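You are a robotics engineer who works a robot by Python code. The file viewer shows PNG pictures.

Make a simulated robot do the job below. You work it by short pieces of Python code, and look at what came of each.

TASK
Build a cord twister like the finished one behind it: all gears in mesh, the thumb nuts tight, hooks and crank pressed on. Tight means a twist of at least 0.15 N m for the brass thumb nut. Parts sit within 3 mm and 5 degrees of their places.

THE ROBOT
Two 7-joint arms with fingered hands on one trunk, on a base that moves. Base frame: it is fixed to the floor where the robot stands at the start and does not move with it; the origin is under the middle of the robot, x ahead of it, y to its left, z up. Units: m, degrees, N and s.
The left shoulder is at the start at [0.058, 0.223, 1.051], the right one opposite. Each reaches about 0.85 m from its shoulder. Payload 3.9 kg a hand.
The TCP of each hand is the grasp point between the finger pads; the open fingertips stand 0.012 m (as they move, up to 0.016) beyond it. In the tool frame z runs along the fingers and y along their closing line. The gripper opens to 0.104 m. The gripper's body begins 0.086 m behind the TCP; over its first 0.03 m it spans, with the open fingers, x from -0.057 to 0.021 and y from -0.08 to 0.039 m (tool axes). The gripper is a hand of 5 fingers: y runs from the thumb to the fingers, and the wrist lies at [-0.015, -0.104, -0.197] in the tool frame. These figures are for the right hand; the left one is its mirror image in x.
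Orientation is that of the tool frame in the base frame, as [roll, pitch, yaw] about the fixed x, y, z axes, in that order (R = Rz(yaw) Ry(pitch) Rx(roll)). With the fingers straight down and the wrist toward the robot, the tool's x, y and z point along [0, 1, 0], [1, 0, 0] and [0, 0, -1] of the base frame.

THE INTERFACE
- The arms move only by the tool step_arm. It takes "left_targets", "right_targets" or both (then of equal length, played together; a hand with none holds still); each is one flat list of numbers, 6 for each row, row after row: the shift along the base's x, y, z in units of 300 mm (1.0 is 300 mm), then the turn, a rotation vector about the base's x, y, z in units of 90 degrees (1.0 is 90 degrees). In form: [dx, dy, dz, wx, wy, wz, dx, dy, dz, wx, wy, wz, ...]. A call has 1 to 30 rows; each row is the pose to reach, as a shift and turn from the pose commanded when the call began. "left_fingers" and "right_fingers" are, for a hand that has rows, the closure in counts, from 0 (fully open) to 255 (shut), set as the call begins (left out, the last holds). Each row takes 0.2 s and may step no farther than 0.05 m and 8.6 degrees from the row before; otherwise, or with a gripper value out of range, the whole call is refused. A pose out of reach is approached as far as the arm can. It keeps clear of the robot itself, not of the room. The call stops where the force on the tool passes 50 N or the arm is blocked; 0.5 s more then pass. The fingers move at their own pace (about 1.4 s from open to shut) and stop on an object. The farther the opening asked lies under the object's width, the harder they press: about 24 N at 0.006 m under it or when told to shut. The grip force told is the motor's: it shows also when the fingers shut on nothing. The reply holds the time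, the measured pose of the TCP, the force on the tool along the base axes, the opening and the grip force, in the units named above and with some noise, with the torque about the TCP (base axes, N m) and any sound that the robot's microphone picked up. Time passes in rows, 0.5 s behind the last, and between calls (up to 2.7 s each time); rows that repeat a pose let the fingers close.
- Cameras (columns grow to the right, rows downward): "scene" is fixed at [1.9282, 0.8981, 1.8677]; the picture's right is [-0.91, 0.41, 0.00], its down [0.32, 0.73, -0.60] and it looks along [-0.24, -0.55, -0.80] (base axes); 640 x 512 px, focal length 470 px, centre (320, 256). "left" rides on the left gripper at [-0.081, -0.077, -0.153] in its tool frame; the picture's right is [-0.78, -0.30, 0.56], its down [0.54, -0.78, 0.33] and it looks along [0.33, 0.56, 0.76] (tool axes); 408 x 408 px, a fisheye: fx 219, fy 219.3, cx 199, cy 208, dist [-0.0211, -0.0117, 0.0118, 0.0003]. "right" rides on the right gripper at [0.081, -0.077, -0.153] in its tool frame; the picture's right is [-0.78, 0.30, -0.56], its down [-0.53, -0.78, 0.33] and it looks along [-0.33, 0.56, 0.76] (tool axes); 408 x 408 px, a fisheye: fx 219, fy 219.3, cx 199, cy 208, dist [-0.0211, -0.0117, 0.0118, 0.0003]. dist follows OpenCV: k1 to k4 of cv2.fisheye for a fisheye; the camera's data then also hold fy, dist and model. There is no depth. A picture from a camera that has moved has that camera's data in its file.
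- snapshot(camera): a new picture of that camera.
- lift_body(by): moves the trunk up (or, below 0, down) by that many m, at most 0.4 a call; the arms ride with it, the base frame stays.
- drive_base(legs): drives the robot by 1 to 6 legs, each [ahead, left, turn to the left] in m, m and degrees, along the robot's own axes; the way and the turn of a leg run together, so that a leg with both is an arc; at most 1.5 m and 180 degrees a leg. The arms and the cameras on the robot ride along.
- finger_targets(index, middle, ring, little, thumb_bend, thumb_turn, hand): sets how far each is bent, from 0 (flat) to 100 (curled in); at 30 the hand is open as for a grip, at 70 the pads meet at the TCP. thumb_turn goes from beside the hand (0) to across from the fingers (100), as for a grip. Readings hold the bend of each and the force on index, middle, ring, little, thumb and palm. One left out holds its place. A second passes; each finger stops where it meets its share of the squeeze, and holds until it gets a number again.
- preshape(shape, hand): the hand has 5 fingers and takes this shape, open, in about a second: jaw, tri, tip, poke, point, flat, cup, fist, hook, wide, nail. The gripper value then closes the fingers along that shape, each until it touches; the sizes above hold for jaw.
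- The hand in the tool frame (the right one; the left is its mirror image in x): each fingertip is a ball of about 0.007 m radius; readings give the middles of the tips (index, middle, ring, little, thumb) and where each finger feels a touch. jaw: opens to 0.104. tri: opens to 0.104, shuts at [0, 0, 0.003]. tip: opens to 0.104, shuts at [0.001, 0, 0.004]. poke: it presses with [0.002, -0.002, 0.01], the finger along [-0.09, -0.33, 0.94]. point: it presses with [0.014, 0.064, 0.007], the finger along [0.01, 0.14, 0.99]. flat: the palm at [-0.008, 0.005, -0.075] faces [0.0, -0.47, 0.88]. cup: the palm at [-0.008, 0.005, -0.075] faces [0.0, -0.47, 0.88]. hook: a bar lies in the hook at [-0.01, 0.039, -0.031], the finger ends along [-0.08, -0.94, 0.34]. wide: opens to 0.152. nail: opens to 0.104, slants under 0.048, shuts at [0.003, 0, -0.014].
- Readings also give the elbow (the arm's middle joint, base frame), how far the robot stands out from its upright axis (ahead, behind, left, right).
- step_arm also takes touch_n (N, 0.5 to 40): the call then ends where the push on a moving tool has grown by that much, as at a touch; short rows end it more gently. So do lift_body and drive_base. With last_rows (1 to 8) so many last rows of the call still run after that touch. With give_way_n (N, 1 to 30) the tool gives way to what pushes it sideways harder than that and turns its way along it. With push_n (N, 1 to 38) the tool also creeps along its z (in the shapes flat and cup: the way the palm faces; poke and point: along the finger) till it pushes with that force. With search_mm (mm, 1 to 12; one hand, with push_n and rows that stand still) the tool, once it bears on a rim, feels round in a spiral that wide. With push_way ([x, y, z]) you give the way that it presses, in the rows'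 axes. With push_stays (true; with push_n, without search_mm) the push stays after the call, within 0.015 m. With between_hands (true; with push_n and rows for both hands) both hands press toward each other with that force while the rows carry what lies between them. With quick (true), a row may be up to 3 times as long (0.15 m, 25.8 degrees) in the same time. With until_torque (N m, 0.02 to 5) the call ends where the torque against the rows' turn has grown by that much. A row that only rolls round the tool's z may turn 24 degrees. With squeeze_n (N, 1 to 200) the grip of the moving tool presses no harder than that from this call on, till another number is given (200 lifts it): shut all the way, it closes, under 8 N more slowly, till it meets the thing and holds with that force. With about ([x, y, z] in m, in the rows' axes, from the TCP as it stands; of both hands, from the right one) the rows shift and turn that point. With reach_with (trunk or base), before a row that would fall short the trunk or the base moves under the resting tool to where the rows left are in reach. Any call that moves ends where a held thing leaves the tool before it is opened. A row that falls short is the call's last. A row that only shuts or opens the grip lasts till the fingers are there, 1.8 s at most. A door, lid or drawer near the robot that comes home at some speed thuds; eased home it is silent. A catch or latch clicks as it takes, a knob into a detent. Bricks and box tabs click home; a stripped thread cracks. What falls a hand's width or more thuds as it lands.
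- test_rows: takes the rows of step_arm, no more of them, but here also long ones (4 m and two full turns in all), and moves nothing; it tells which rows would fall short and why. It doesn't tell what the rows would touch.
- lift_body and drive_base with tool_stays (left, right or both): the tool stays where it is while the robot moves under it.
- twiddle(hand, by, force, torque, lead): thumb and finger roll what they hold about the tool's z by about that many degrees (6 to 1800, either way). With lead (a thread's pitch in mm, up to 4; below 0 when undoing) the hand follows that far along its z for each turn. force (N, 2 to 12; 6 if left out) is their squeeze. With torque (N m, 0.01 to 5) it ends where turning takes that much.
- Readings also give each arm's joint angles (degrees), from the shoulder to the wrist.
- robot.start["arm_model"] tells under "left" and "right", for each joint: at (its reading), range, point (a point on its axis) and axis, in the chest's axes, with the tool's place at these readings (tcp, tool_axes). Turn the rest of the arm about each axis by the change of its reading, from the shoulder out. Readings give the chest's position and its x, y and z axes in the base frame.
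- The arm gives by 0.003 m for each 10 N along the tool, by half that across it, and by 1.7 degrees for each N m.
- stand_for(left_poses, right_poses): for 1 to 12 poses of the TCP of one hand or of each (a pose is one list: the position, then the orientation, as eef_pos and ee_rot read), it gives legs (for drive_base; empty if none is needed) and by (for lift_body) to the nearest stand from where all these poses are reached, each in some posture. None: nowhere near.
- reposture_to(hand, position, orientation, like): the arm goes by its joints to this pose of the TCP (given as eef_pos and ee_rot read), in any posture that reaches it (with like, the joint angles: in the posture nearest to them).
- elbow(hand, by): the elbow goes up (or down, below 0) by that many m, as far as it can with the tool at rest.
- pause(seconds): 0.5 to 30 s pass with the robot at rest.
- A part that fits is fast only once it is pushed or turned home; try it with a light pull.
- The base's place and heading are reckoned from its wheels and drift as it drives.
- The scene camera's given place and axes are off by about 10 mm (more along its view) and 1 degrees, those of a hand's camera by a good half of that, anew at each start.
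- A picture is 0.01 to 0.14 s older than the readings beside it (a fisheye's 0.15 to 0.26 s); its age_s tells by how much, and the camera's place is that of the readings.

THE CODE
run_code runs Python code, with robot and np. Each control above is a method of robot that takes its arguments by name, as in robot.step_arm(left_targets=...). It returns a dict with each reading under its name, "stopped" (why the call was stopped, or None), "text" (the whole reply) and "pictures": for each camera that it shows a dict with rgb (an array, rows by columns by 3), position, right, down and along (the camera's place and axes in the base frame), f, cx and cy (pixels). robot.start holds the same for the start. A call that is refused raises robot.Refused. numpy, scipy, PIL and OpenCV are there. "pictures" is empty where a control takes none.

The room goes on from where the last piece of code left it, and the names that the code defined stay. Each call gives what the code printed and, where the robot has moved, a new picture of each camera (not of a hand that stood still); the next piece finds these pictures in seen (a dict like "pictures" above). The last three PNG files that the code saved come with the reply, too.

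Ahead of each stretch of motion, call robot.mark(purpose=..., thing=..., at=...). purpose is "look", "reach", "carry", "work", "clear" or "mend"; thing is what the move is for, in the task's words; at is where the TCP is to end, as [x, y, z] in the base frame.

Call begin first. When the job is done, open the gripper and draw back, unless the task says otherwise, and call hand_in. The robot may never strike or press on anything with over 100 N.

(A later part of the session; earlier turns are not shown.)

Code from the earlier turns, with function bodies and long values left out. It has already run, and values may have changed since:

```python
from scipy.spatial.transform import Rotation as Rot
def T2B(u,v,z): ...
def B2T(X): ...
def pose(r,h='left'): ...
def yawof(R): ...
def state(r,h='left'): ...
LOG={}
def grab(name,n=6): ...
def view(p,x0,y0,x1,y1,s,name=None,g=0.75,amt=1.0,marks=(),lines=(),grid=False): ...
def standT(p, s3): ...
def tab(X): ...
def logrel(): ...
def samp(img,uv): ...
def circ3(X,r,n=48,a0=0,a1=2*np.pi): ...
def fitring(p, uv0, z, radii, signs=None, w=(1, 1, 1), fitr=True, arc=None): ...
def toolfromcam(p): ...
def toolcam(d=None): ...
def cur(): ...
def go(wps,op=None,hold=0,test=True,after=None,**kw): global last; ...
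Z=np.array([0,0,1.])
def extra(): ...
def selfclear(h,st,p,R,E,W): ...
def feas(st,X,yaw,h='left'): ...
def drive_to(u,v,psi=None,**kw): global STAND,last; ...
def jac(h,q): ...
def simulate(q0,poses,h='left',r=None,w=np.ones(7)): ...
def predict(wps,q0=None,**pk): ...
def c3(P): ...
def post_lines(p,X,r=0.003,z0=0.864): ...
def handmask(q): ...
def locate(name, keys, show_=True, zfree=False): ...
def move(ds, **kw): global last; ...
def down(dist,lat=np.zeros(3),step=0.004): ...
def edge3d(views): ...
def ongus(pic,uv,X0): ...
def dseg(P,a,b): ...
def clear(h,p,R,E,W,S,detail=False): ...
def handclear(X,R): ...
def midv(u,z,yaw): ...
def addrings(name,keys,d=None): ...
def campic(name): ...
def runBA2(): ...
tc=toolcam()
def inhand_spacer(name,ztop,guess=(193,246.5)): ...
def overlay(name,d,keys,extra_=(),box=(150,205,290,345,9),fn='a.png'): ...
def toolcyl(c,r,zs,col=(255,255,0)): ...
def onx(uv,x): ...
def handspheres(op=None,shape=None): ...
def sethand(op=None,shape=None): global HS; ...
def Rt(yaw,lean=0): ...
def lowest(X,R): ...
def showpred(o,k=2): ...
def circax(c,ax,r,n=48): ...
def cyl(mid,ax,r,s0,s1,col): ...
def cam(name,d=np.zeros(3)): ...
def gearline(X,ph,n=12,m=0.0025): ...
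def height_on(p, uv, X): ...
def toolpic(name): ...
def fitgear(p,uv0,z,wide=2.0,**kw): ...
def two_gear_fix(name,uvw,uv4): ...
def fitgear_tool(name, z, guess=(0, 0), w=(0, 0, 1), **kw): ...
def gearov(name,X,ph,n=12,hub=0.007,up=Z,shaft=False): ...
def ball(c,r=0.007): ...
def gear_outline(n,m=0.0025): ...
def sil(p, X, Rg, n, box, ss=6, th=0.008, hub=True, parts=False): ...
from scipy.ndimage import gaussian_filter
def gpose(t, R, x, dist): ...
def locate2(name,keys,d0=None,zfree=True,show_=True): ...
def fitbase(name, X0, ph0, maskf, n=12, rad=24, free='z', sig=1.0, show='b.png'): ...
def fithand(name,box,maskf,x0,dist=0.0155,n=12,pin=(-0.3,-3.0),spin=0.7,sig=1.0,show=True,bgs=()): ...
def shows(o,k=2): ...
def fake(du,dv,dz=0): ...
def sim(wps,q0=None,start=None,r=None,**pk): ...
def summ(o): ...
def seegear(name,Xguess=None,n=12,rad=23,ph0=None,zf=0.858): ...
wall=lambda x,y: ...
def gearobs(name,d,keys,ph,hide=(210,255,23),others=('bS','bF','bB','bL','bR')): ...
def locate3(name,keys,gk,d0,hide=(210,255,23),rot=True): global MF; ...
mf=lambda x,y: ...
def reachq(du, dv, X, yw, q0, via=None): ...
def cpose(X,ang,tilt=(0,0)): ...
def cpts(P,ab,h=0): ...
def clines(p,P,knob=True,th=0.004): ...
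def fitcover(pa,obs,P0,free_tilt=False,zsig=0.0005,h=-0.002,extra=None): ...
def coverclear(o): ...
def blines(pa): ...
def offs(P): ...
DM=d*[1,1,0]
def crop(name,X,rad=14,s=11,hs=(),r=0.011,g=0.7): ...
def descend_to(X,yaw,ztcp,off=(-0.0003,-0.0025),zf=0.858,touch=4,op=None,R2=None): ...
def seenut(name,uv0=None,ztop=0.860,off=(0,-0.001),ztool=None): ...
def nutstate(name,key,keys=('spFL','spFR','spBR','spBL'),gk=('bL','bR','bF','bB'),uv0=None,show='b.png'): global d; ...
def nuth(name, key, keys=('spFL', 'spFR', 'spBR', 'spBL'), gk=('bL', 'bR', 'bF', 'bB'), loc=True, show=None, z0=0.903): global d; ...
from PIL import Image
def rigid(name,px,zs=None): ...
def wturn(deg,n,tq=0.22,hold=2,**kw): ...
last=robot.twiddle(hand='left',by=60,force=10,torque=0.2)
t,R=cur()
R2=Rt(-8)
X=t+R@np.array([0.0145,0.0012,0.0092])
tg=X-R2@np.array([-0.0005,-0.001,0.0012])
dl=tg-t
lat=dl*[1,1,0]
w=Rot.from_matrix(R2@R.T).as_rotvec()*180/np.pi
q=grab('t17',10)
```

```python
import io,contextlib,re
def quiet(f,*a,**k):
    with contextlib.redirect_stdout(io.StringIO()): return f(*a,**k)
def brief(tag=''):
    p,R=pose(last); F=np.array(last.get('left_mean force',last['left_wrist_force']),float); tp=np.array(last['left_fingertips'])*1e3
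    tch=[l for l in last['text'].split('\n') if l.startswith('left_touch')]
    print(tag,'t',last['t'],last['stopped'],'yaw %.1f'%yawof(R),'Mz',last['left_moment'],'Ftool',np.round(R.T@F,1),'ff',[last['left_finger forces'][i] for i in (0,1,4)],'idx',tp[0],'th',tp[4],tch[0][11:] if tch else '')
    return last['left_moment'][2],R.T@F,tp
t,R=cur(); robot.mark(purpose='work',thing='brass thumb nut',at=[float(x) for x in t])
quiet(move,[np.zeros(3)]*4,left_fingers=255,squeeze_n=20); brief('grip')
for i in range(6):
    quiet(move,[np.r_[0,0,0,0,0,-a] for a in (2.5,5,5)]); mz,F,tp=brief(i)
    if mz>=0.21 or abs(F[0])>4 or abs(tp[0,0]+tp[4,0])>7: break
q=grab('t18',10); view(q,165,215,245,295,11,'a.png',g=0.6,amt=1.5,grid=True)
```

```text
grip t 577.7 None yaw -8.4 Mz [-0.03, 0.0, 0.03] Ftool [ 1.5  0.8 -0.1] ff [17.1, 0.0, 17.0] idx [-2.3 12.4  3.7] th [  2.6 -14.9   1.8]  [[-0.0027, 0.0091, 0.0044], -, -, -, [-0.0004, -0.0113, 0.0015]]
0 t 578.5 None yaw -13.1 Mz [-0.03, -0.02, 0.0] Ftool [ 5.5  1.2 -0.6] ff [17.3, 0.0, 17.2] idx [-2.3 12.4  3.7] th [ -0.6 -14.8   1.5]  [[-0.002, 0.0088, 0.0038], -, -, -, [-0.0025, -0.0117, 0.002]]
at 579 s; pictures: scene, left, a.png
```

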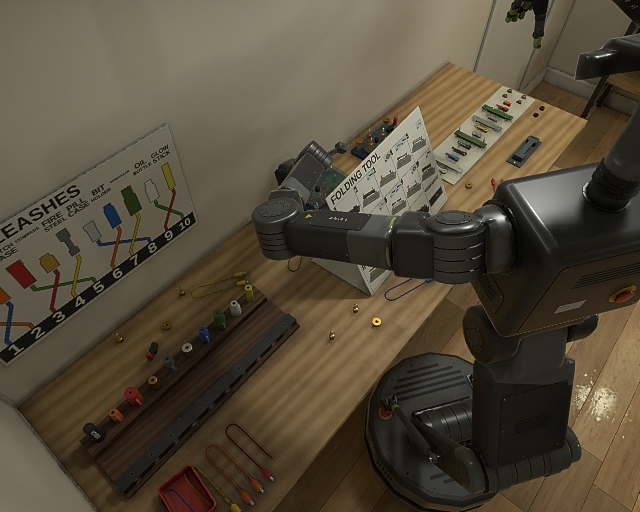

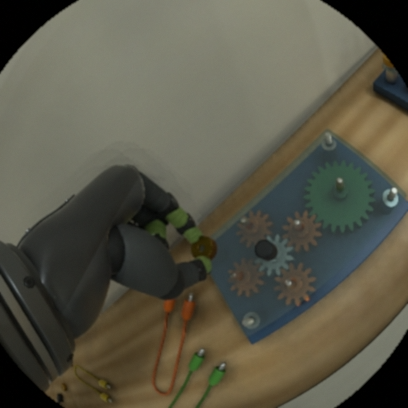

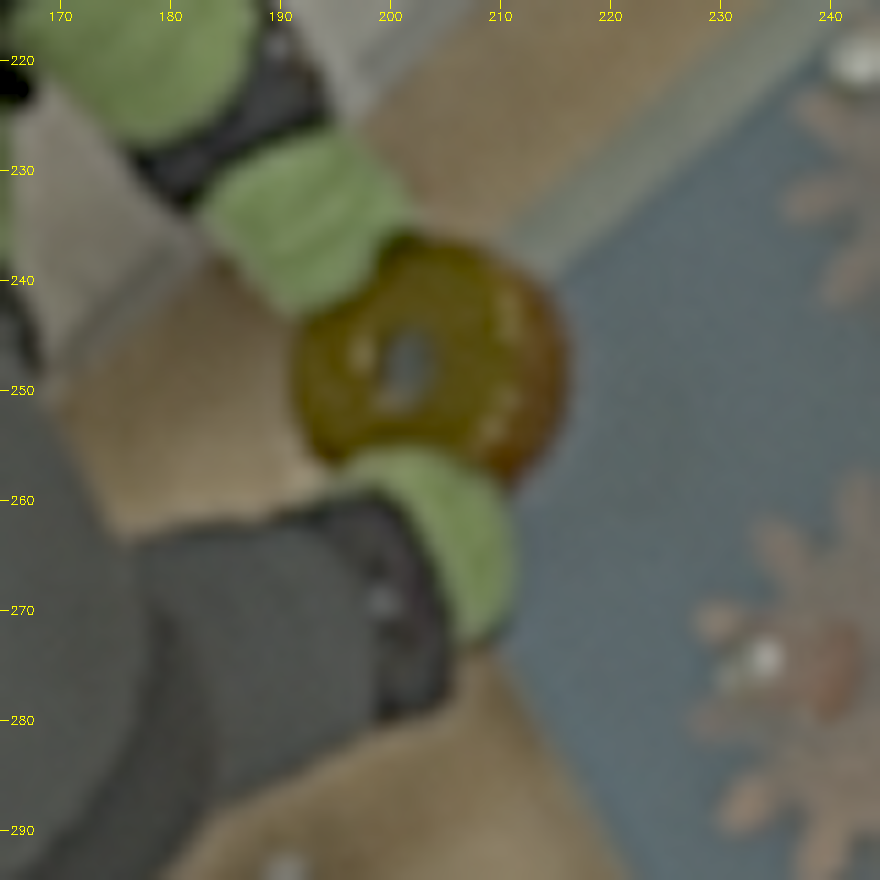

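```python
state(last); print(last['text'][:900])
d=np.array(DM); print(nuth('t18','BL'))
```

```text
t 578.5 stopped None | tcp [0.9426 0.5044 0.9029] yaw -13.1 tilt 0.30 elbow [1.239 0.273 1.183] q [61.8, 52.8, -79.9, 83.5, 38.8, -57.3, 68.3] clear sign 23 wall 9 chest z 1.2793
   F(u,v,z) [5.1 2.4 0.6] M [-0.03, -0.02, 0.0] open 0.0138 grip 20.0 ff [17.3, 0.0, 0.0, 0.0, 17.2, 0.0] bend [66.0, 100.0, 100.0, 100.0, 63.0, 100.0]
    ["left joints allow a turn about the tool's z of: [100.0, -100.0]", 'left_touch: [[-0.002, 0.0088, 0.0038], -, -, -, [-0.0025, -0.0117, 0.002]]']
t: 578.5
left_eef_pos: [1.5223, -0.0531, 0.9029]
left_ee_rot: [180.0, -0.3, 7.1]
left_wrist_force: [5.6, -0.5, 0.6]
left_moment: [-0.03, -0.02, 0.0]
left_opening: 0.0138
left_grasp_force: 20.0
left_shape: tip
left_bend: [66.0, 100.0, 100.0, 100.0, 63.0, 100.0]
left_finger forces: [17.3, 0.0, 0.0, 0.0, 17.2, 0.0]
left_fingertips: [[-0.0023, 0.0124, 0.0037], [0.008, -0.0035, -0.0571], [0.0249, -0.0057, -0.0651], [0.0376, -0.0055, -0.0699], [-0.0006, -0.0148, 0.0015]]
left_touch: [[-0.002, 0.0088, 0.0038], -, -, -, [-0.0025, -0.0117, 0.002]]
left_joint angles: [61.8, 52.8, -79.9, 83.5, 38.8, -57.3, 68.3]
left_elbow: [1.7205, 0.2665, 1.1827]
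right_eef_pos: [1.0213, 0.1344, 1.3253]
right_ee_rot: [179.9, 0.0, -15.4]
right_wrist_force: [0.0, 0.8, 0.1]
right_moment: [0.01, -0.03, 0.02]
right_opening: 0.1037
right_grasp_force: 0.1
right_shape: jaw
right_bend: [30.0, 30.0, 30.0, 30.0, 30.0, 97.0]

fit xy [ 0.05 -0.36 13.75] cost 56.6
fit xy [  0.77   2.05 -26.52] cost 39.8
fit xy [  2.22   2.95 -28.27] cost 69.1
fit xy [0.23 3.26 1.65] cost 141.8
map shift [-5.85  2.44 -1.  ] rot -1.66 {'bL': [-3.72, -2.66], 'bR': [0.11, 0.12], 'bF': [0.56, 0.21], 'bB': [0.16, 0.09], 'spFR': [-0.24, 0.06], 'spBR': [-0.1, -0.73]}
nut top z 0.9029 lateral -0.6 tool [-4.8 -1.5 -0.8] score 0.183
(np.float64(0.9029081662353602), array([-0.0048, -0.0015, -0.0008]))
at 579 s; pictures: none, as the robot has not moved
```

```python
def brief(tag=''):
    p,R=pose(last); F=np.array(last['left_wrist_force'],float); Fm=last.get('left_mean force'); tp=np.array(last['left_fingertips'])*1e3
    tch=[l for l in last['text'].split('\n') if l.startswith('left_touch')]
    print(tag,'t',last['t'],last['stopped'],'tcp',B2T(p),'yaw %.1f'%yawof(R),'M',last['left_moment'],'Ftool',np.round(R.T@F,1),'' if Fm is None else np.round(R.T@np.array(Fm),1),'ff',[last['left_finger forces'][i] for i in (0,1,4)],'idx',tp[0],'th',tp[4],tch[0][11:] if tch else '')
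    return last['left_moment'][2],R.T@F,tp
def holepx(name='h',n=6,uv0=(198,249.5)):
    q=grab(name,n); c=dict(tc); c['rgbf']=q['rgbf']; img=q['rgbf']
    Y=gaussian_filter((img[...,0]+img[...,1]-2*img[...,2])/(img.sum(2)+20),0.7)
    K=gaussian_filter(Y,4.0)-gaussian_filter(Y,1.3); x0,y0=int(uv0[0])-7,int(uv0[1])-6; w_=K[y0:y0+13,x0:x0+15]; iy,ix=np.unravel_index(w_.argmax(),w_.shape); x,y=x0+ix,y0+iy
    dx=0.5*(K[y,x-1]-K[y,x+1])/(K[y,x-1]-2*K[y,x]+K[y,x+1]); dy=0.5*(K[y-1,x]-K[y+1,x])/(K[y-1,x]-2*K[y,x]+K[y+1,x])
    return np.array([x+dx,y+dy])
quiet(move,[np.zeros(3)]*3,op=0.026); brief('open')
print(holepx('t19')); d=np.array(DM); print(nuth('t19','BL',show='a.png'))
```

```text
open t 582.1 None tcp [0.9432 0.5046 0.906 ] yaw -13.6 M [0.0, 0.02, 0.0] Ftool [-1.1 -0.7 -0.4] [0.3 0.2 0. ] ff [0.0, 0.0, 0.0] idx [ 0.3 20.1  4. ] th [ -0.2 -20.1   3.1] 
[204.3031 246.9577]
fit xy [-0.05 -0.8  17.72] cost 57.2
fit xy [  0.46   1.73 -25.56] cost 37.6
fit xy [  1.13   2.07 -27.26] cost 64.1
fit xy [0.15 2.72 1.77] cost 93.8
map shift [-6.29  0.82  1.3 ] rot -0.92 {'bL': [-2.92, -2.29], 'bR': [0.2, 0.01], 'bF': [0.2, 0.18], 'bB': [0.28, 0.24], 'spFR': [-0.24, 0.1], 'spBR': [-0.15, -0.95]}
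nut top z 0.9032 lateral -0.5 tool [-5.6 -0.6  2.6] score 0.176
(np.float64(0.9031655004337481), array([-0.0056, -0.0006,  0.0026]))
at 582 s; pictures: scene, right, left, a.png
```

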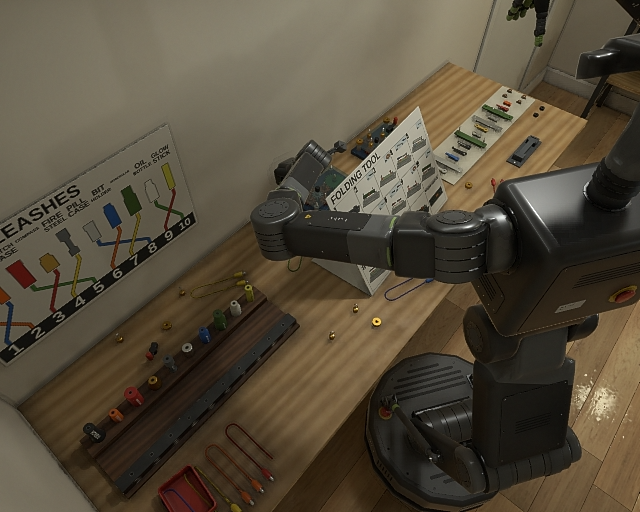

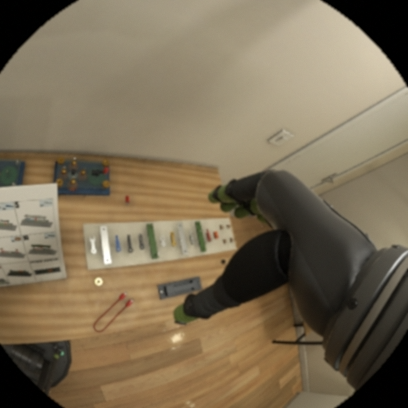

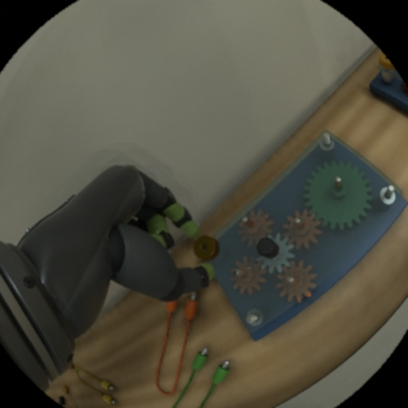

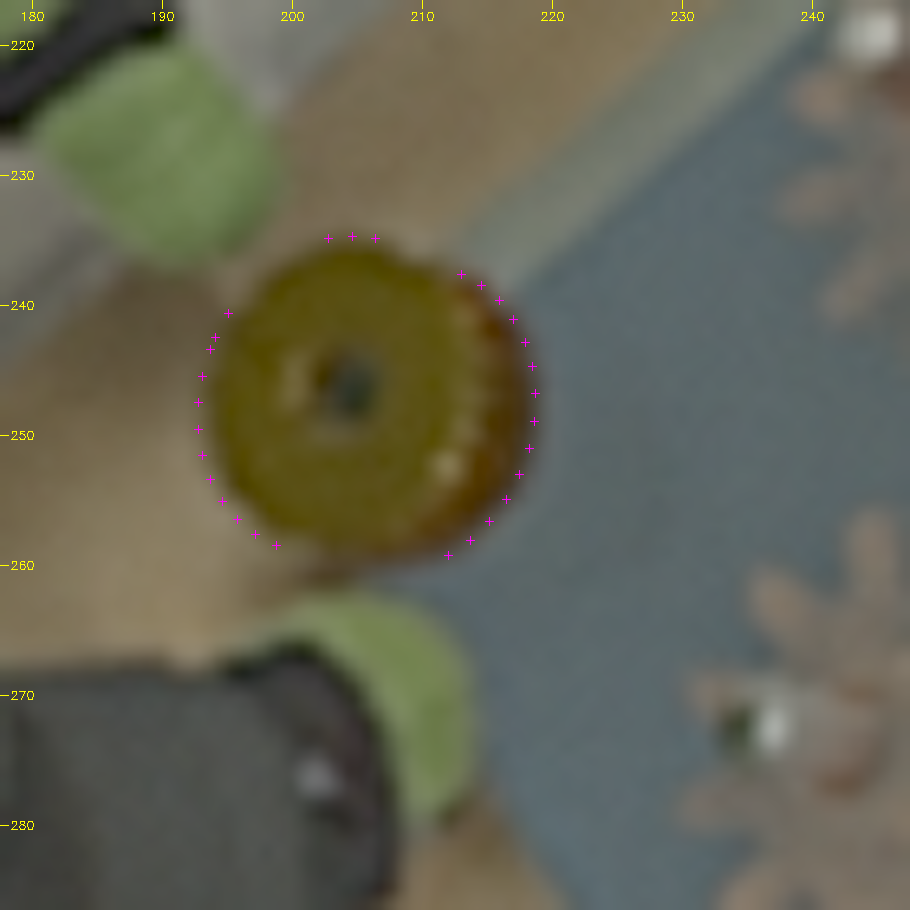

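```python
t,R=cur(); s_=R@np.array([-0.0005,0,0])+Z*0.0004
quiet(move,[np.r_[s_*a,0,0,10*a] for a in (0.5,1,1,1)],op=0.028); brief('back')
print(holepx('t20')); d=np.array(DM); print(quiet(nuth,'t20','BL',show='a.png'))
```

```text
back t 583.7 None tcp [0.9368 0.504  0.9038] yaw -3.6 M [0.01, -0.01, -0.01] Ftool [ 0.1 -0.2  0.2] [-0.   0.1 -0. ] ff [0.0, 0.0, 0.4] idx [-0.1 20.8  4.2] th [  0.2 -21.5   3. ]  [-, -, -, -, [-0.0038, -0.0266, 0.0133]]
[197.6077 250.6205]
(np.float64(0.901630318295261), array([0.0008, 0.0001, 0.0025]))
at 584 s; pictures: scene, left, a.png
```

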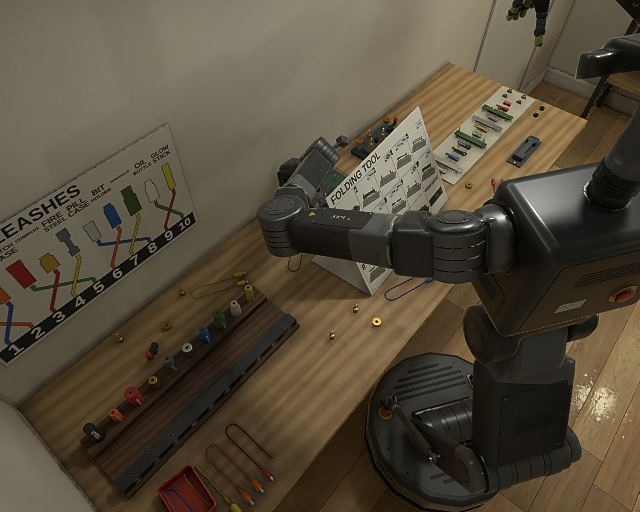

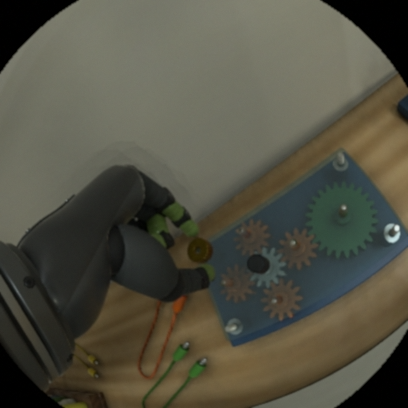

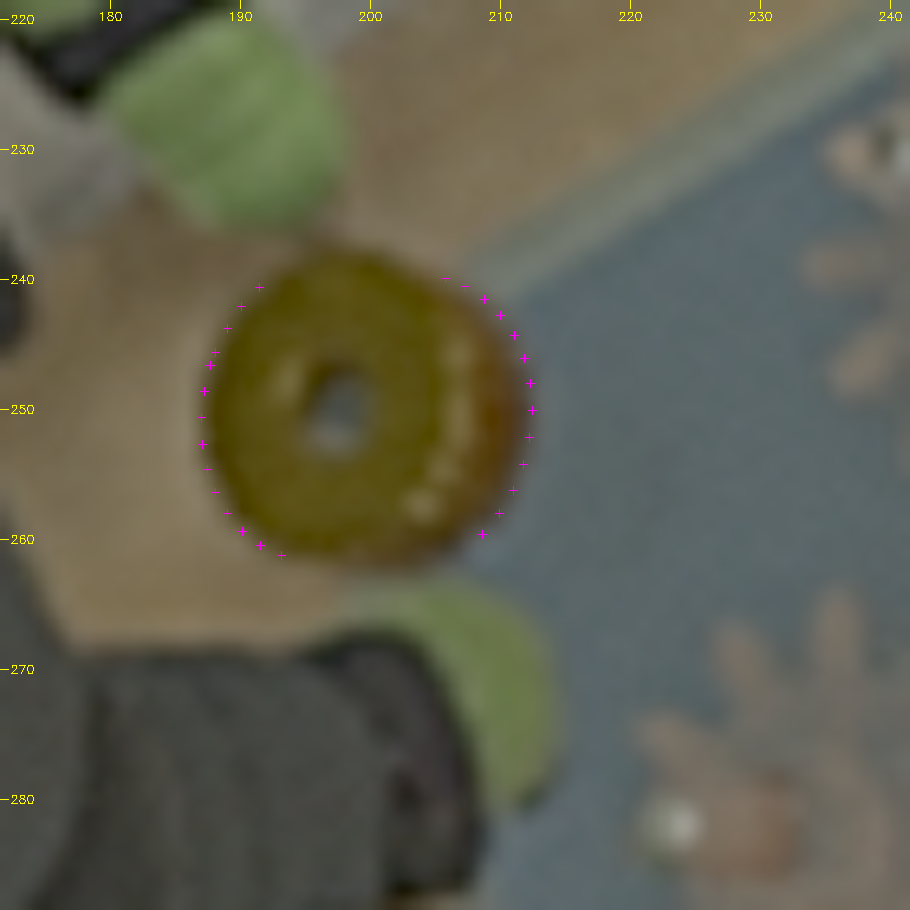

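```python
quiet(move,[np.zeros(3)]*2,left_fingers=255,squeeze_n=13); brief('grip'); print(holepx('t21',3))
quiet(move,[np.r_[0,0,0,0,0,-a] for a in (6,12,18,24)],until_torque=0.25); brief('turn'); print(holepx('t22',3))
last=robot.pause(seconds=0.5); brief('pause'); print(holepx('t23',6))
view(LOG['t23'],165,215,245,295,11,'a.png',g=0.6,amt=1.5,grid=True)
```

```text
grip t 585.2 None tcp [0.9373 0.5041 0.9033] yaw -3.5 M [-0.02, -0.03, 0.07] Ftool [ 0.1 -0.5  0. ] [ 0.5 -0.3 -0.3] ff [11.8, 0.0, 12.2] idx [ 0.2 14.9  3.7] th [ -0.8 -14.6   3. ]  [[-0.0004, 0.0121, 0.0035], -, -, -, [-0.0002, -0.0099, 0.0026]]
[197.3008 249.0908]
turn t 586.4 None tcp [0.9358 0.5024 0.9039] yaw -27.1 M [-0.02, 0.01, 0.11] Ftool [-2.3 -1.9  0.7]  ff [9.9, 0.0, 13.2] idx [-1.7 13.7  3.9] th [ -3.5 -15.2   2.9]  [[-0.0006, 0.009, 0.0041], -, -, -, [0.0, -0.0114, 0.0034]]
[195.6459 250.0167]
pause t 586.9 None tcp [0.9358 0.5024 0.9039] yaw -27.1 M [0.01, 0.01, 0.1] Ftool [-2.2 -2.6  0.1] [-2.3 -2.1  0.3] ff [9.6, 0.1, 13.3] idx [-1.7 13.7  3.9] th [ -1.8 -15.    2.9]  [[-0.0011, 0.0096, 0.0037], -, -, -, [-0.0002, -0.0113, 0.0023]]
[195.7553 249.9931]
at 587 s; pictures: scene, left, a.png
```

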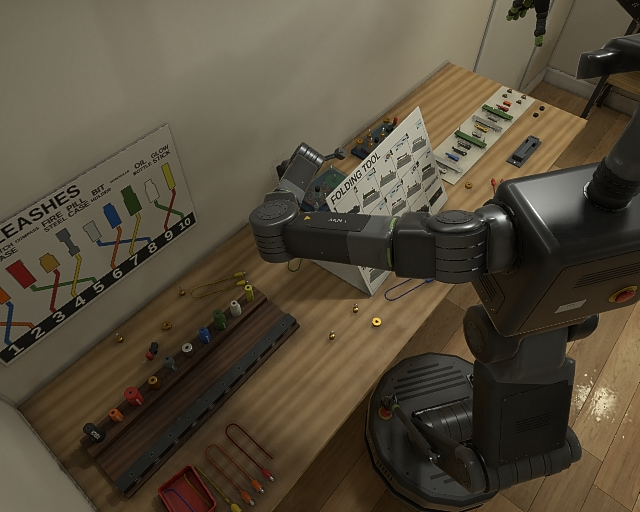

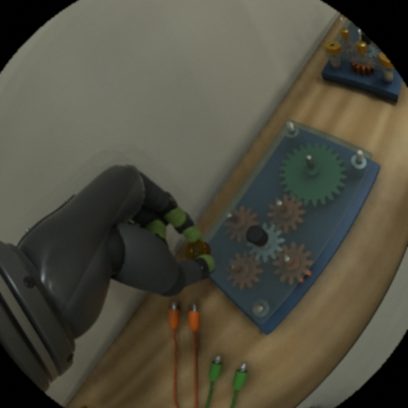

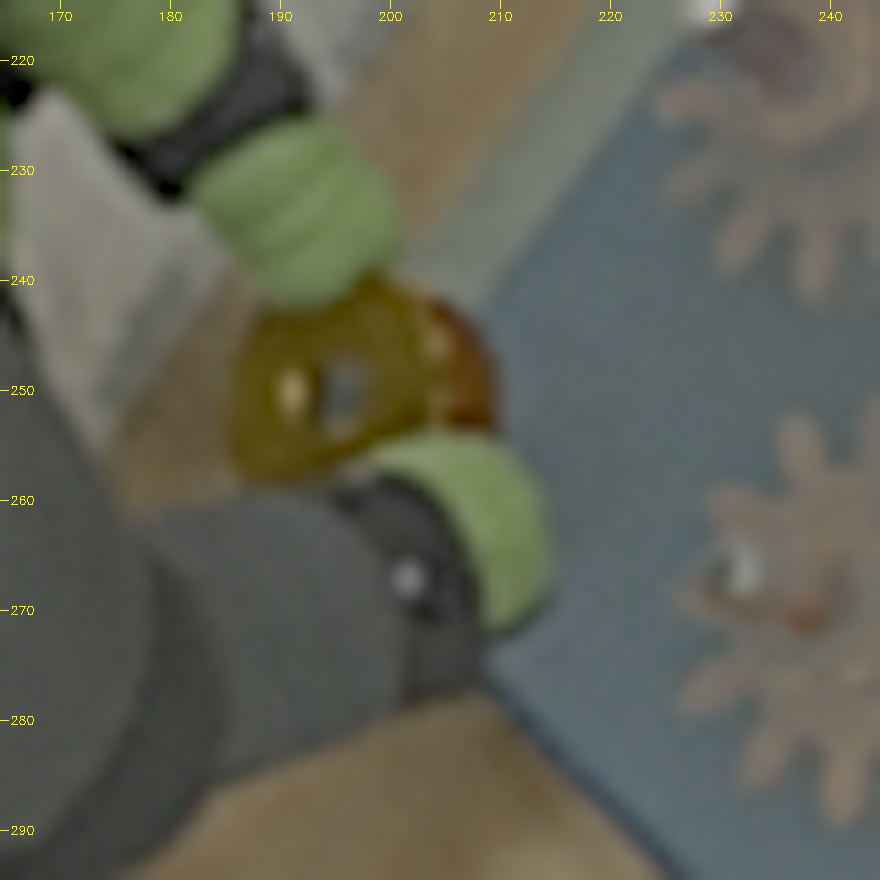

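```python
quiet(move,[np.r_[0,0,0,0,0,0],np.r_[0,0,0,0,0,0]],op=0.027); brief('open')
quiet(move,[np.r_[0,0,0.0001,0,0,a] for a in (7,14,20,20)]); brief('back'); print(holepx('t24',4))
```

```text
open t 588.6 None tcp [0.9379 0.5034 0.9025] yaw -27.4 M [0.01, 0.04, -0.01] Ftool [-0.5 -0.6  0.7] [-0.9 -0.7  0.5] ff [0.0, 0.0, 0.0] idx [-0.7 19.6  3.7] th [  0.  -20.6   2.8] 
back t 589.9 None tcp [0.937  0.5041 0.9041] yaw -7.1 M [0.06, 0.03, 0.02] Ftool [-0.9  1.1 -0.2]  ff [0.0, 0.0, 0.0] idx [-0.7 19.6  3.7] th [  0.  -20.6   2.8] 
[198.4664 250.2959]
at 590 s; pictures: scene, left
```

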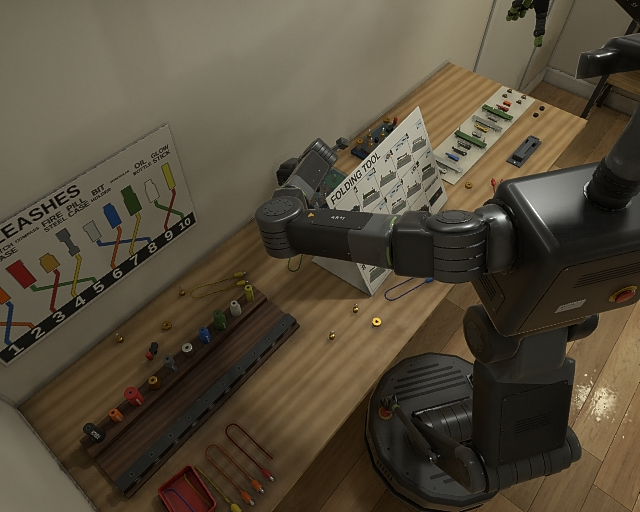

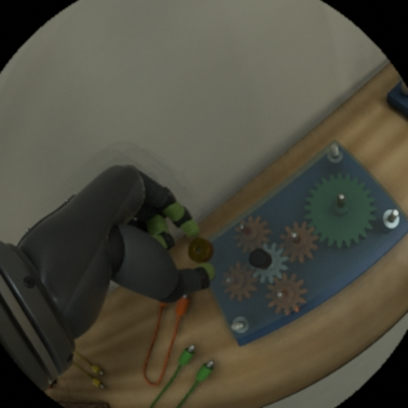

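```python
t,R=cur(); s_=R@np.array([-0.0004,-0.0005,0])-Z*0.0003
quiet(move,[s_]*3,left_fingers=255,squeeze_n=30); brief('grip'); h0=holepx('t25',3); print(h0)
if abs(h0[0]-197.5)<2:
  for i in range(4):
    quiet(move,[np.r_[0,0,0,0,0,-a] for a in (5,10)]); mz,F,tp=brief(i); h=holepx('t26',3); print(h)
    if mz>=0.2 or abs(h[0]-197.5)>2: break
view(LOG['t26'] if 't26' in LOG else LOG['t25'],165,215,245,295,11,'a.png',g=0.6,amt=1.5,grid=True)
```

```text
grip t 591.6 None tcp [0.9329 0.5025 0.9028] yaw -7.6 M [-0.04, 0.01, -0.01] Ftool [-4.2  0.9  0.8] [-3.9  1.2  0.1] ff [20.6, 0.0, 18.8] idx [-1.2 13.7  2.5] th [  0.1 -14.7   2.2]  [[0.0012, 0.0085, 0.003], -, -, -, [0.0013, -0.0085, 0.0015]]
[193.298  251.0645]
at 592 s; pictures: scene, left, a.png
```

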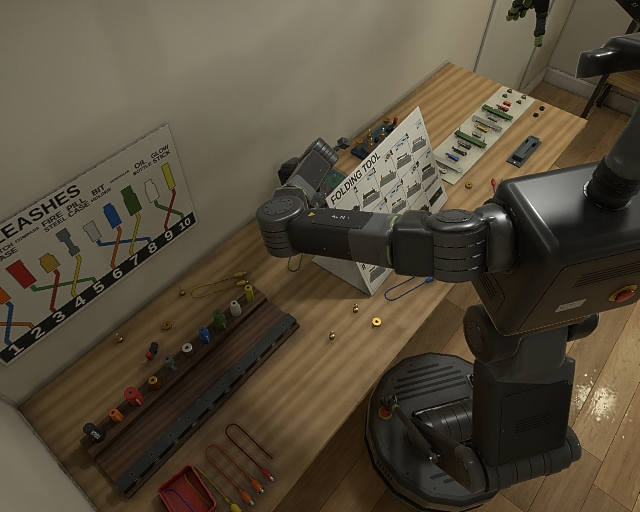

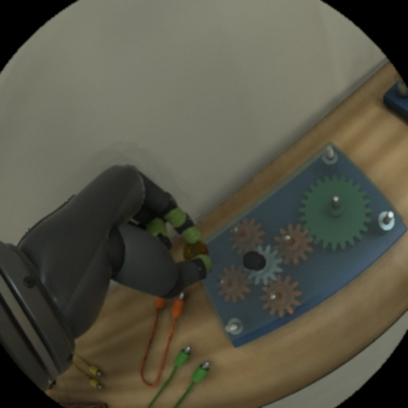

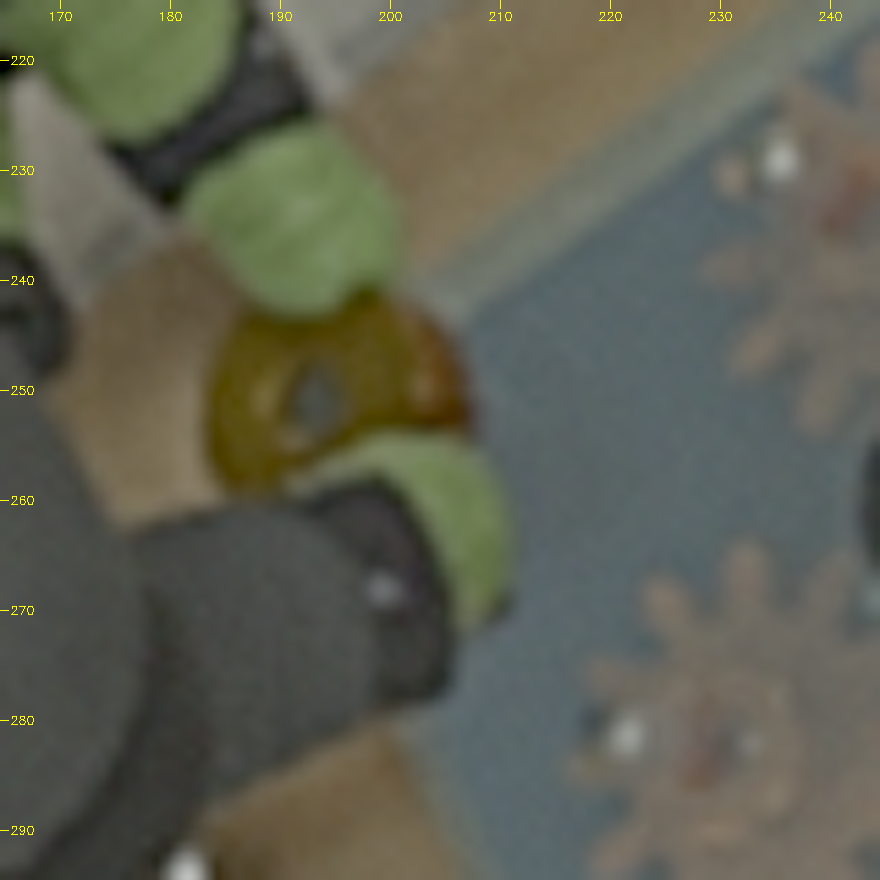

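```python
quiet(move,[np.zeros(3)]*2,op=0.025); brief('open')
t,R=cur(); s_=R@np.array([0.0006,0,0])
quiet(move,[s_]*2); brief('back'); print(holepx('t27',4))
```

```text
open t 594.5 None tcp [0.9327 0.5039 0.9076] yaw -7.6 M [-0.01, 0.03, 0.0] Ftool [-0.2  0.1  0.1] [-1.1  0.1 -0. ] ff [0.0, 0.0, 0.0] idx [ 0.5 18.8  3.9] th [ -0.4 -20.4   2.8] 
back t 596.0 None tcp [0.9387 0.5041 0.9027] yaw -7.6 M [-0.01, -0.02, 0.01] Ftool [-0.7 -0.5  0.2]  ff [0.0, 0.1, 0.0] idx [ 0.5 18.8  3.9] th [ -0.4 -20.4   2.8] 
[199.0515 249.2885]
at 596 s; pictures: scene, left
```

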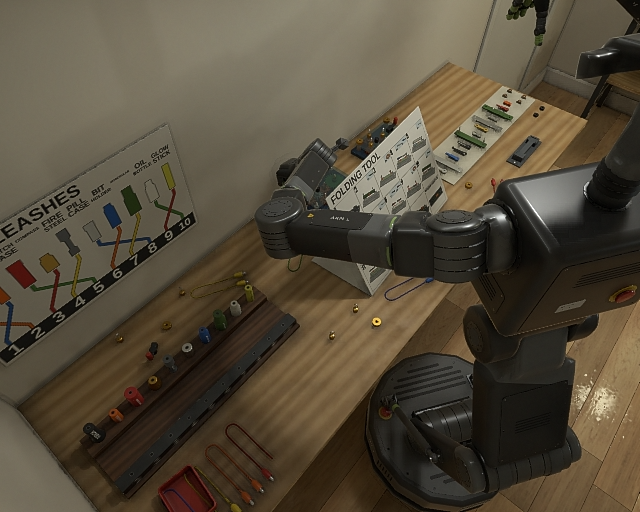

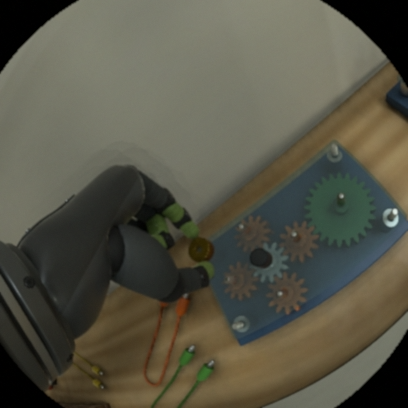

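```python
t,R=cur(); s_=R@np.array([-0.0008,0,0])
quiet(move,[s_]*2,left_fingers=255,squeeze_n=7); brief('7'); h=holepx('t28',3); print(h)
for N in (13,18,22,26):
    quiet(move,[np.zeros(3)],left_fingers=255,squeeze_n=N); brief(N); h=holepx('t28',3); print(h,last['left_grasp_force'])
    if abs(h[0]-197.6)>2: break
```

```text
7 t 597.3 None tcp [0.9361 0.5044 0.9048] yaw -7.6 M [-0.02, 0.04, 0.0] Ftool [0.9 0.3 0.4]  ff [2.9, 0.1, 2.7] idx [-0.4 16.1  3.8] th [ -0.6 -17.2   2.8]  [[-0.0001, 0.01, 0.0047], -, -, -, [-0.0001, -0.0114, 0.0035]]
[197.2633 249.7396]
13 t 598.0 None tcp [0.936  0.5042 0.9049] yaw -7.6 M [-0.02, -0.02, 0.05] Ftool [0.1 0.9 0.6] [0.4 0.  0.1] ff [4.8, 0.0, 4.3] idx [ 0.3 15.2  3.7] th [ -0.4 -15.6   2.9]  [[0.0, 0.0111, 0.0037], -, -, -, [0.0013, -0.0117, 0.0036]]
[197.4267 249.484 ] 6.1
18 t 598.7 None tcp [0.9359 0.5041 0.9048] yaw -7.6 M [-0.05, 0.02, -0.02] Ftool [-0.2 -0.1 -0.7] [-0.2  0.3  0.4] ff [6.8, 0.0, 6.6] idx [ 0.3 15.2  3.7] th [ -1.4 -16.    3. ]  [[0.0001, 0.0104, 0.004], -, -, -, [0.001, -0.0116, 0.0029]]
[197.4408 249.2647] 8.2
22 t 599.1 None tcp [0.9359 0.5042 0.9049] yaw -7.6 M [0.0, -0.02, 0.01] Ftool [-0.5  0.8 -0.7] [-0.6 -0.6 -0.2] ff [8.7, 0.0, 8.0] idx [ 0.3 15.2  3.7] th [  0.  -15.9   3.3]  [[-0.0006, 0.0112, 0.0044], -, -, -, [0.001, -0.0111, 0.0029]]
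[197.2989 249.3614] 9.7
26 t 599.4 None tcp [0.9359 0.5043 0.9048] yaw -7.6 M [-0.01, -0.01, 0.04] Ftool [-1.  -0.6  0.8] [-0.7  0.4 -0.7] ff [9.5, 0.0, 9.6] idx [ 0.3 15.2  3.7] th [  0.  -15.9   3.3]  [[-0.0005, 0.0103, 0.0042], -, -, -, [0.0012, -0.0106, 0.0039]]
[197.0794 249.5438] 10.8
at 599 s; pictures: scene, left
```

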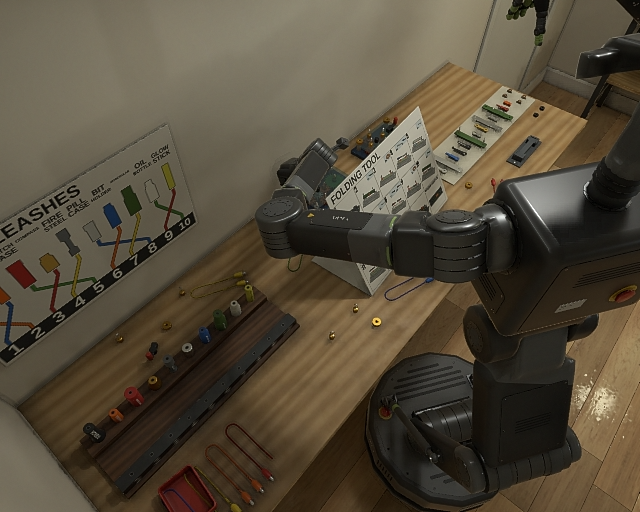

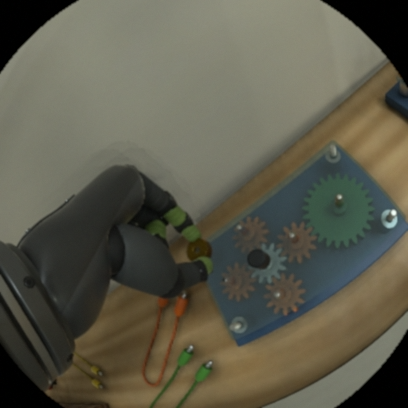

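```python
for i in range(4):
    last=robot.pause(seconds=1.2); brief(i); h=holepx('t28',3); print(h,last['left_grasp_force'])
    if abs(h[0]-197.6)>2 or last['left_grasp_force']>23: break
```

```text
0 t 600.6 None tcp [0.9358 0.5041 0.9047] yaw -7.6 M [-0.02, -0.01, 0.01] Ftool [-0.9 -0.5 -0.4] [-0.9 -0.3 -0. ] ff [8.9, 0.0, 9.9] idx [-1.9 15.1  4. ] th [ -0.5 -15.7   2.6]  [[0.0002, 0.0104, 0.0034], -, -, -, [0.0005, -0.0103, 0.0027]]
[196.7108 249.3333] 11.1
1 t 601.8 None tcp [0.9359 0.5041 0.9047] yaw -7.6 M [0.02, 0.03, 0.02] Ftool [-0.8 -1.1  0.8] [-1.1 -0.4  0.1] ff [9.3, 0.0, 9.8] idx [-1.9 15.1  4. ] th [ -0.5 -15.7   2.6]  [[-0.0001, 0.0115, 0.0044], -, -, -, [0.0003, -0.01, 0.0026]]
[196.7571 249.4   ] 11.3
2 t 603.0 None tcp [0.936  0.5041 0.9047] yaw -7.6 M [-0.02, -0.01, 0.01] Ftool [ 0.8 -0.8 -0.6] [-0.6 -0.4  0.2] ff [9.4, 0.1, 9.7] idx [-1.9 15.1  4. ] th [ -0.5 -15.7   2.6]  [[-0.0001, 0.0107, 0.0034], -, -, -, [0.0009, -0.0099, 0.0026]]
[197.2912 249.0982] 11.0
3 t 604.2 None tcp [0.936  0.5041 0.9047] yaw -7.6 M [0.02, -0.01, -0.03] Ftool [-1.2  0.4 -0.8] [-0.5 -0.7 -0.2] ff [9.2, 0.0, 9.7] idx [-1.9 15.1  4. ] th [ -0.5 -15.7   2.6]  [[0.001, 0.0109, 0.0045], -, -, -, [0.0017, -0.0101, 0.0031]]
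[197.2193 249.1734] 10.7
at 604 s; pictures: scene
```

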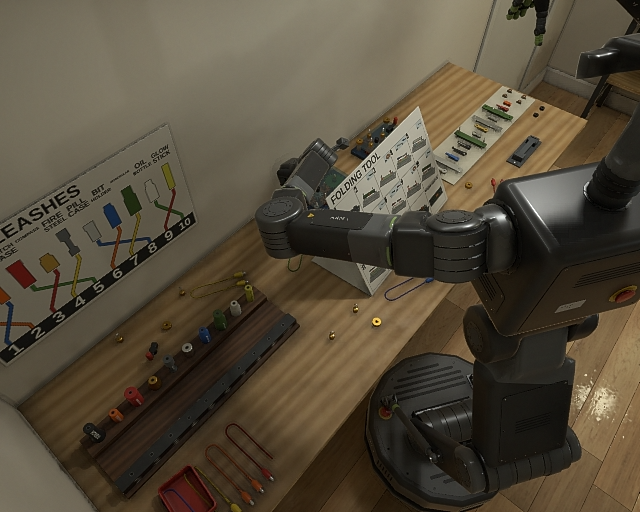

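```python
for i in range(3):
    quiet(move,[np.zeros(3)]*7,left_fingers=255,squeeze_n=26); brief(i); h=holepx('t28',3); print(h,last['left_grasp_force'])
    if abs(h[0]-197.3)>2 or last['left_grasp_force']>22.5: break
```

```text
0 t 605.8 None tcp [0.936  0.504  0.9049] yaw -7.6 M [-0.03, 0.01, 0.01] Ftool [ 0.5 -0.8 -0.4] [ 0.3 -0.7 -0.1] ff [9.4, 0.0, 9.4] idx [-0.2 14.6  4.3] th [ -0.5 -15.7   2.6]  [[-0.0007, 0.0106, 0.0034], -, -, -, [0.0005, -0.0108, 0.0031]]
[197.4971 248.9638] 10.5
1 t 607.3 None tcp [0.9361 0.504  0.9049] yaw -7.6 M [0.0, -0.01, -0.04] Ftool [-0.4 -0.6 -0.1] [-0.2 -0.8  0.1] ff [9.3, 0.0, 9.6] idx [-0.2 14.6  4.3] th [ -0.5 -15.7   2.6]  [[-0.0003, 0.0117, 0.0038], -, -, -, [-0.0006, -0.0095, 0.0026]]
[197.4649 249.0805] 10.5
2 t 608.8 None tcp [0.9364 0.502  0.9024] yaw -7.6 M [-0.03, 0.0, 0.02] Ftool [-2.2 -1.5  0.1] [-0.8 -1.1  0.2] ff [9.3, 0.1, 10.0] idx [-0.2 14.6  4.3] th [ -1.4 -14.7   2. ]  [[-0.0003, 0.0108, 0.0038], -, -, -, [0.0004, -0.0094, 0.0021]]
[196.6396 249.3556] 11.1
at 609 s; pictures: scene
```

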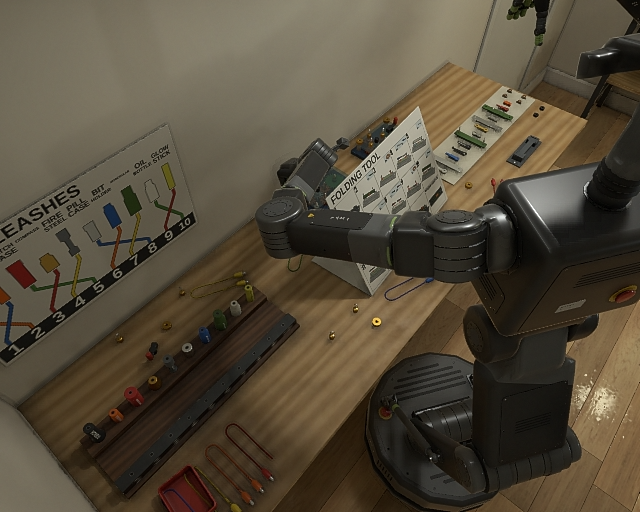

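```python
def tq(n=6):
    global last
    M=[];F=[];ff=[]
    for i in range(n):
        last=robot.pause(seconds=0.5); p,R=pose(last); M.append(last['left_moment']); F.append(R.T@np.array(last['left_mean force'])); ff.append([last['left_finger forces'][k] for k in (0,1,4)])
    M=np.array(M); print('Mz',M[:,2],'mean %.3f'%M[:,2].mean(),'F',np.round(np.mean(F,0),1),'ff',np.round(np.mean(ff,0),1)); return M[:,2].mean()
ims=[]
def shot(n):
    h=holepx(n,16); ims.append(view(LOG[n],182,232,218,268,14,None,g=0.55,amt=2.0)); print(h)
shot('t29')
quiet(move,[np.r_[0,0,0,0,0,-a] for a in (5,10,15,15)]); brief('15'); tq(5); shot('t30')
quiet(move,[np.r_[0,0,0,0,0,-a] for a in (3.5,7,7)]); brief('22'); tq(5); shot('t31')
Image.fromarray(np.hstack(ims)).save('a.png')
```

```text
[196.6674 249.363 ]
15 t 609.9 None tcp [0.9347 0.5017 0.9035] yaw -22.4 M [-0.03, 0.04, 0.08] Ftool [-3.1 -0.6  0.1]  ff [18.7, 0.0, 20.4] idx [ 0.2 13.   4.1] th [ -3.5 -14.5   2.3]  [[-0.0004, 0.0099, 0.004], -, -, -, [-0.0004, -0.011, 0.002]]
Mz [0.06 0.07 0.08 0.06 0.09] mean 0.072 F [-5. -1.  0.] ff [19.3  0.  21.5]
[194.0032 251.4666]
22 t 613.3 None tcp [0.9325 0.5005 0.9038] yaw -29.2 M [-0.01, -0.01, 0.15] Ftool [-6.   0.2  0.3]  ff [19.4, 0.0, 22.9] idx [-1.5 12.7  3.2] th [ -1.9 -12.8   1.9]  [[0.0008, 0.0091, 0.0038], -, -, -, [0.0013, -0.0089, 0.0016]]
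Mz [0.17 0.18 0.14 0.19 0.2 ] mean 0.176 F [-6.4 -1.   0. ] ff [19.4  0.  23.2]
[192.8479 252.3844]
at 616 s; pictures: scene, left, a.png
```

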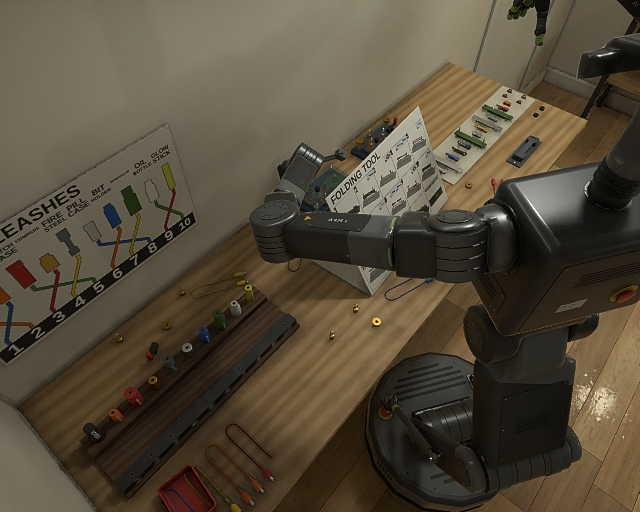

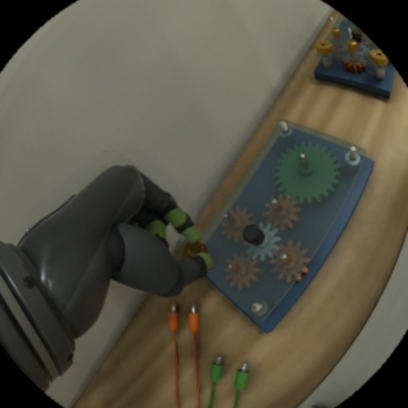

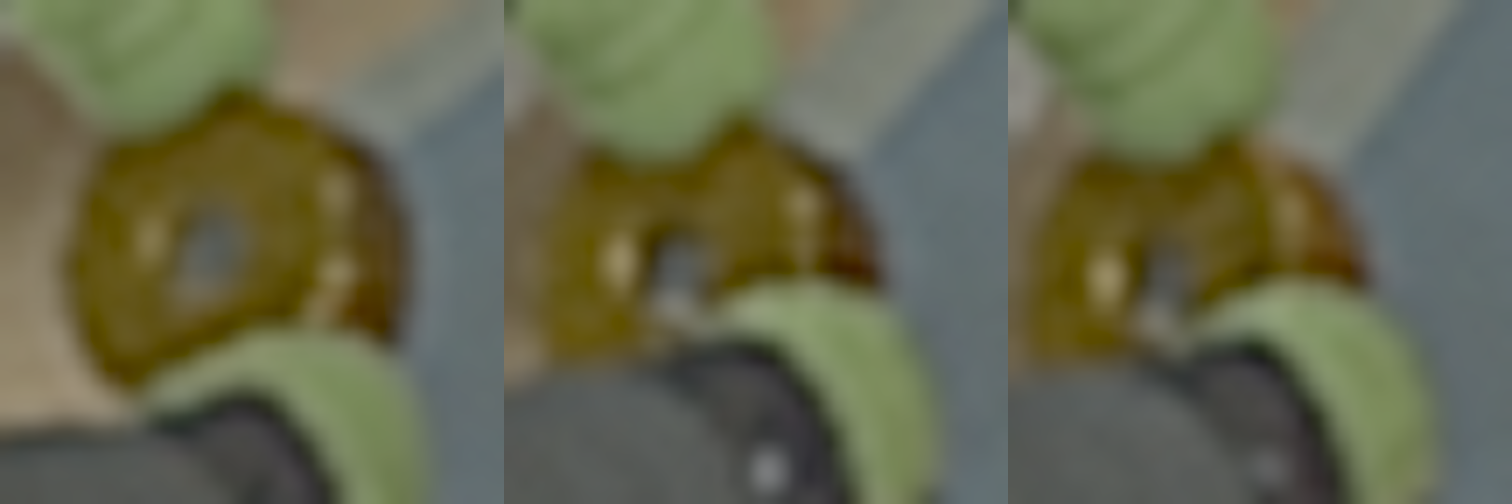

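```python
t,R=cur(); s_=R@np.array([0.0025,0,0])
quiet(move,[np.r_[s_*a,0,0,-4*a] for a in (0.5,1,1)]); brief('26'); tq(4); print(holepx('t32',4,(194,251)))
```

```text
26 t 616.9 None tcp [0.9312 0.4976 0.9053] yaw -33.5 M [0.03, 0.04, 0.02] Ftool [-12.3  -4.1  -3.2]  ff [0.1, 0.0, 0.0] idx [-2.5 -1.8 -0.9] th [ 0.5 -5.7  0.2] 
Mz [-0.02  0.05  0.1   0.07] mean 0.050 F [-11.8  -3.9  -2.6] ff [3.5 0.  0. ]
[192.6748 253.1076]
at 619 s; pictures: scene, left
```

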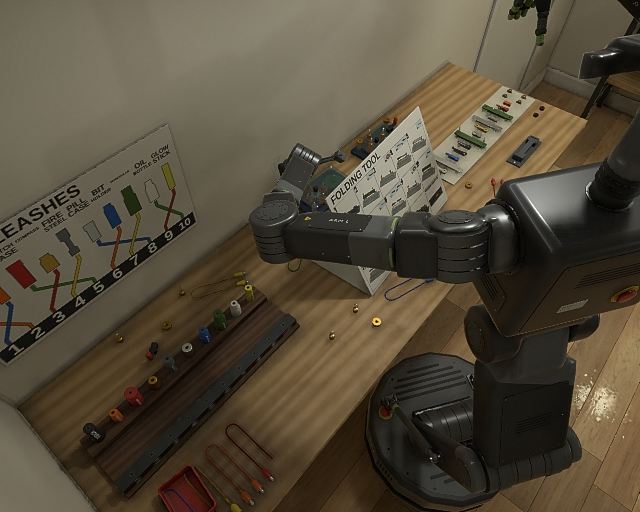

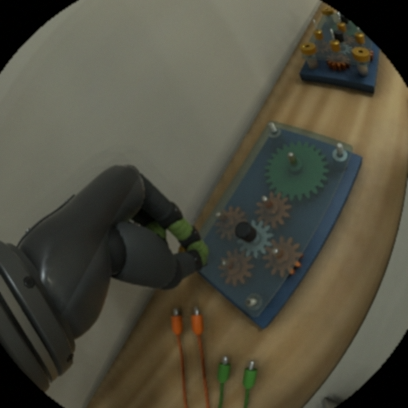

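```python
robot.mark(purpose='mend',thing='brass thumb nut',at=[float(x) for x in T2B(0.9385,0.478,0.923)])
quiet(move,[np.zeros(3)]*2,op=0.034); brief('open')
sethand(0.104,'tri')
X=T2B(0.9385,0.478,0.923)
for y in (-5,-10,-20): print(y,handclear(X,Rt(y)))
print(summ(sim([(X,Rt(-8))])))
```

```text
open t 622.4 None tcp [0.9323 0.4964 0.9099] yaw -33.6 M [0.02, 0.0, 0.04] Ftool [-0.8  0.4 -0.5] [-0.6 -0.8 -0.3] ff [0.0, 0.0, 0.0] idx [ 0.2 23.8  4.6] th [  0.3 -24.4   3. ] 
-5 (np.float64(0.02688121462176482), np.float64(0.0005034107592817375))
-10 (np.float64(0.029996320467690935), np.float64(0.0005281219220566527))
-20 (np.float64(0.038412857871415726), np.float64(0.002136727211069285))
sign 12 wall -9 self 290 err 0.000 lim 48 endq [ 60  54 -76  91  36 -67  75]
at 622 s; pictures: scene, right, left
```

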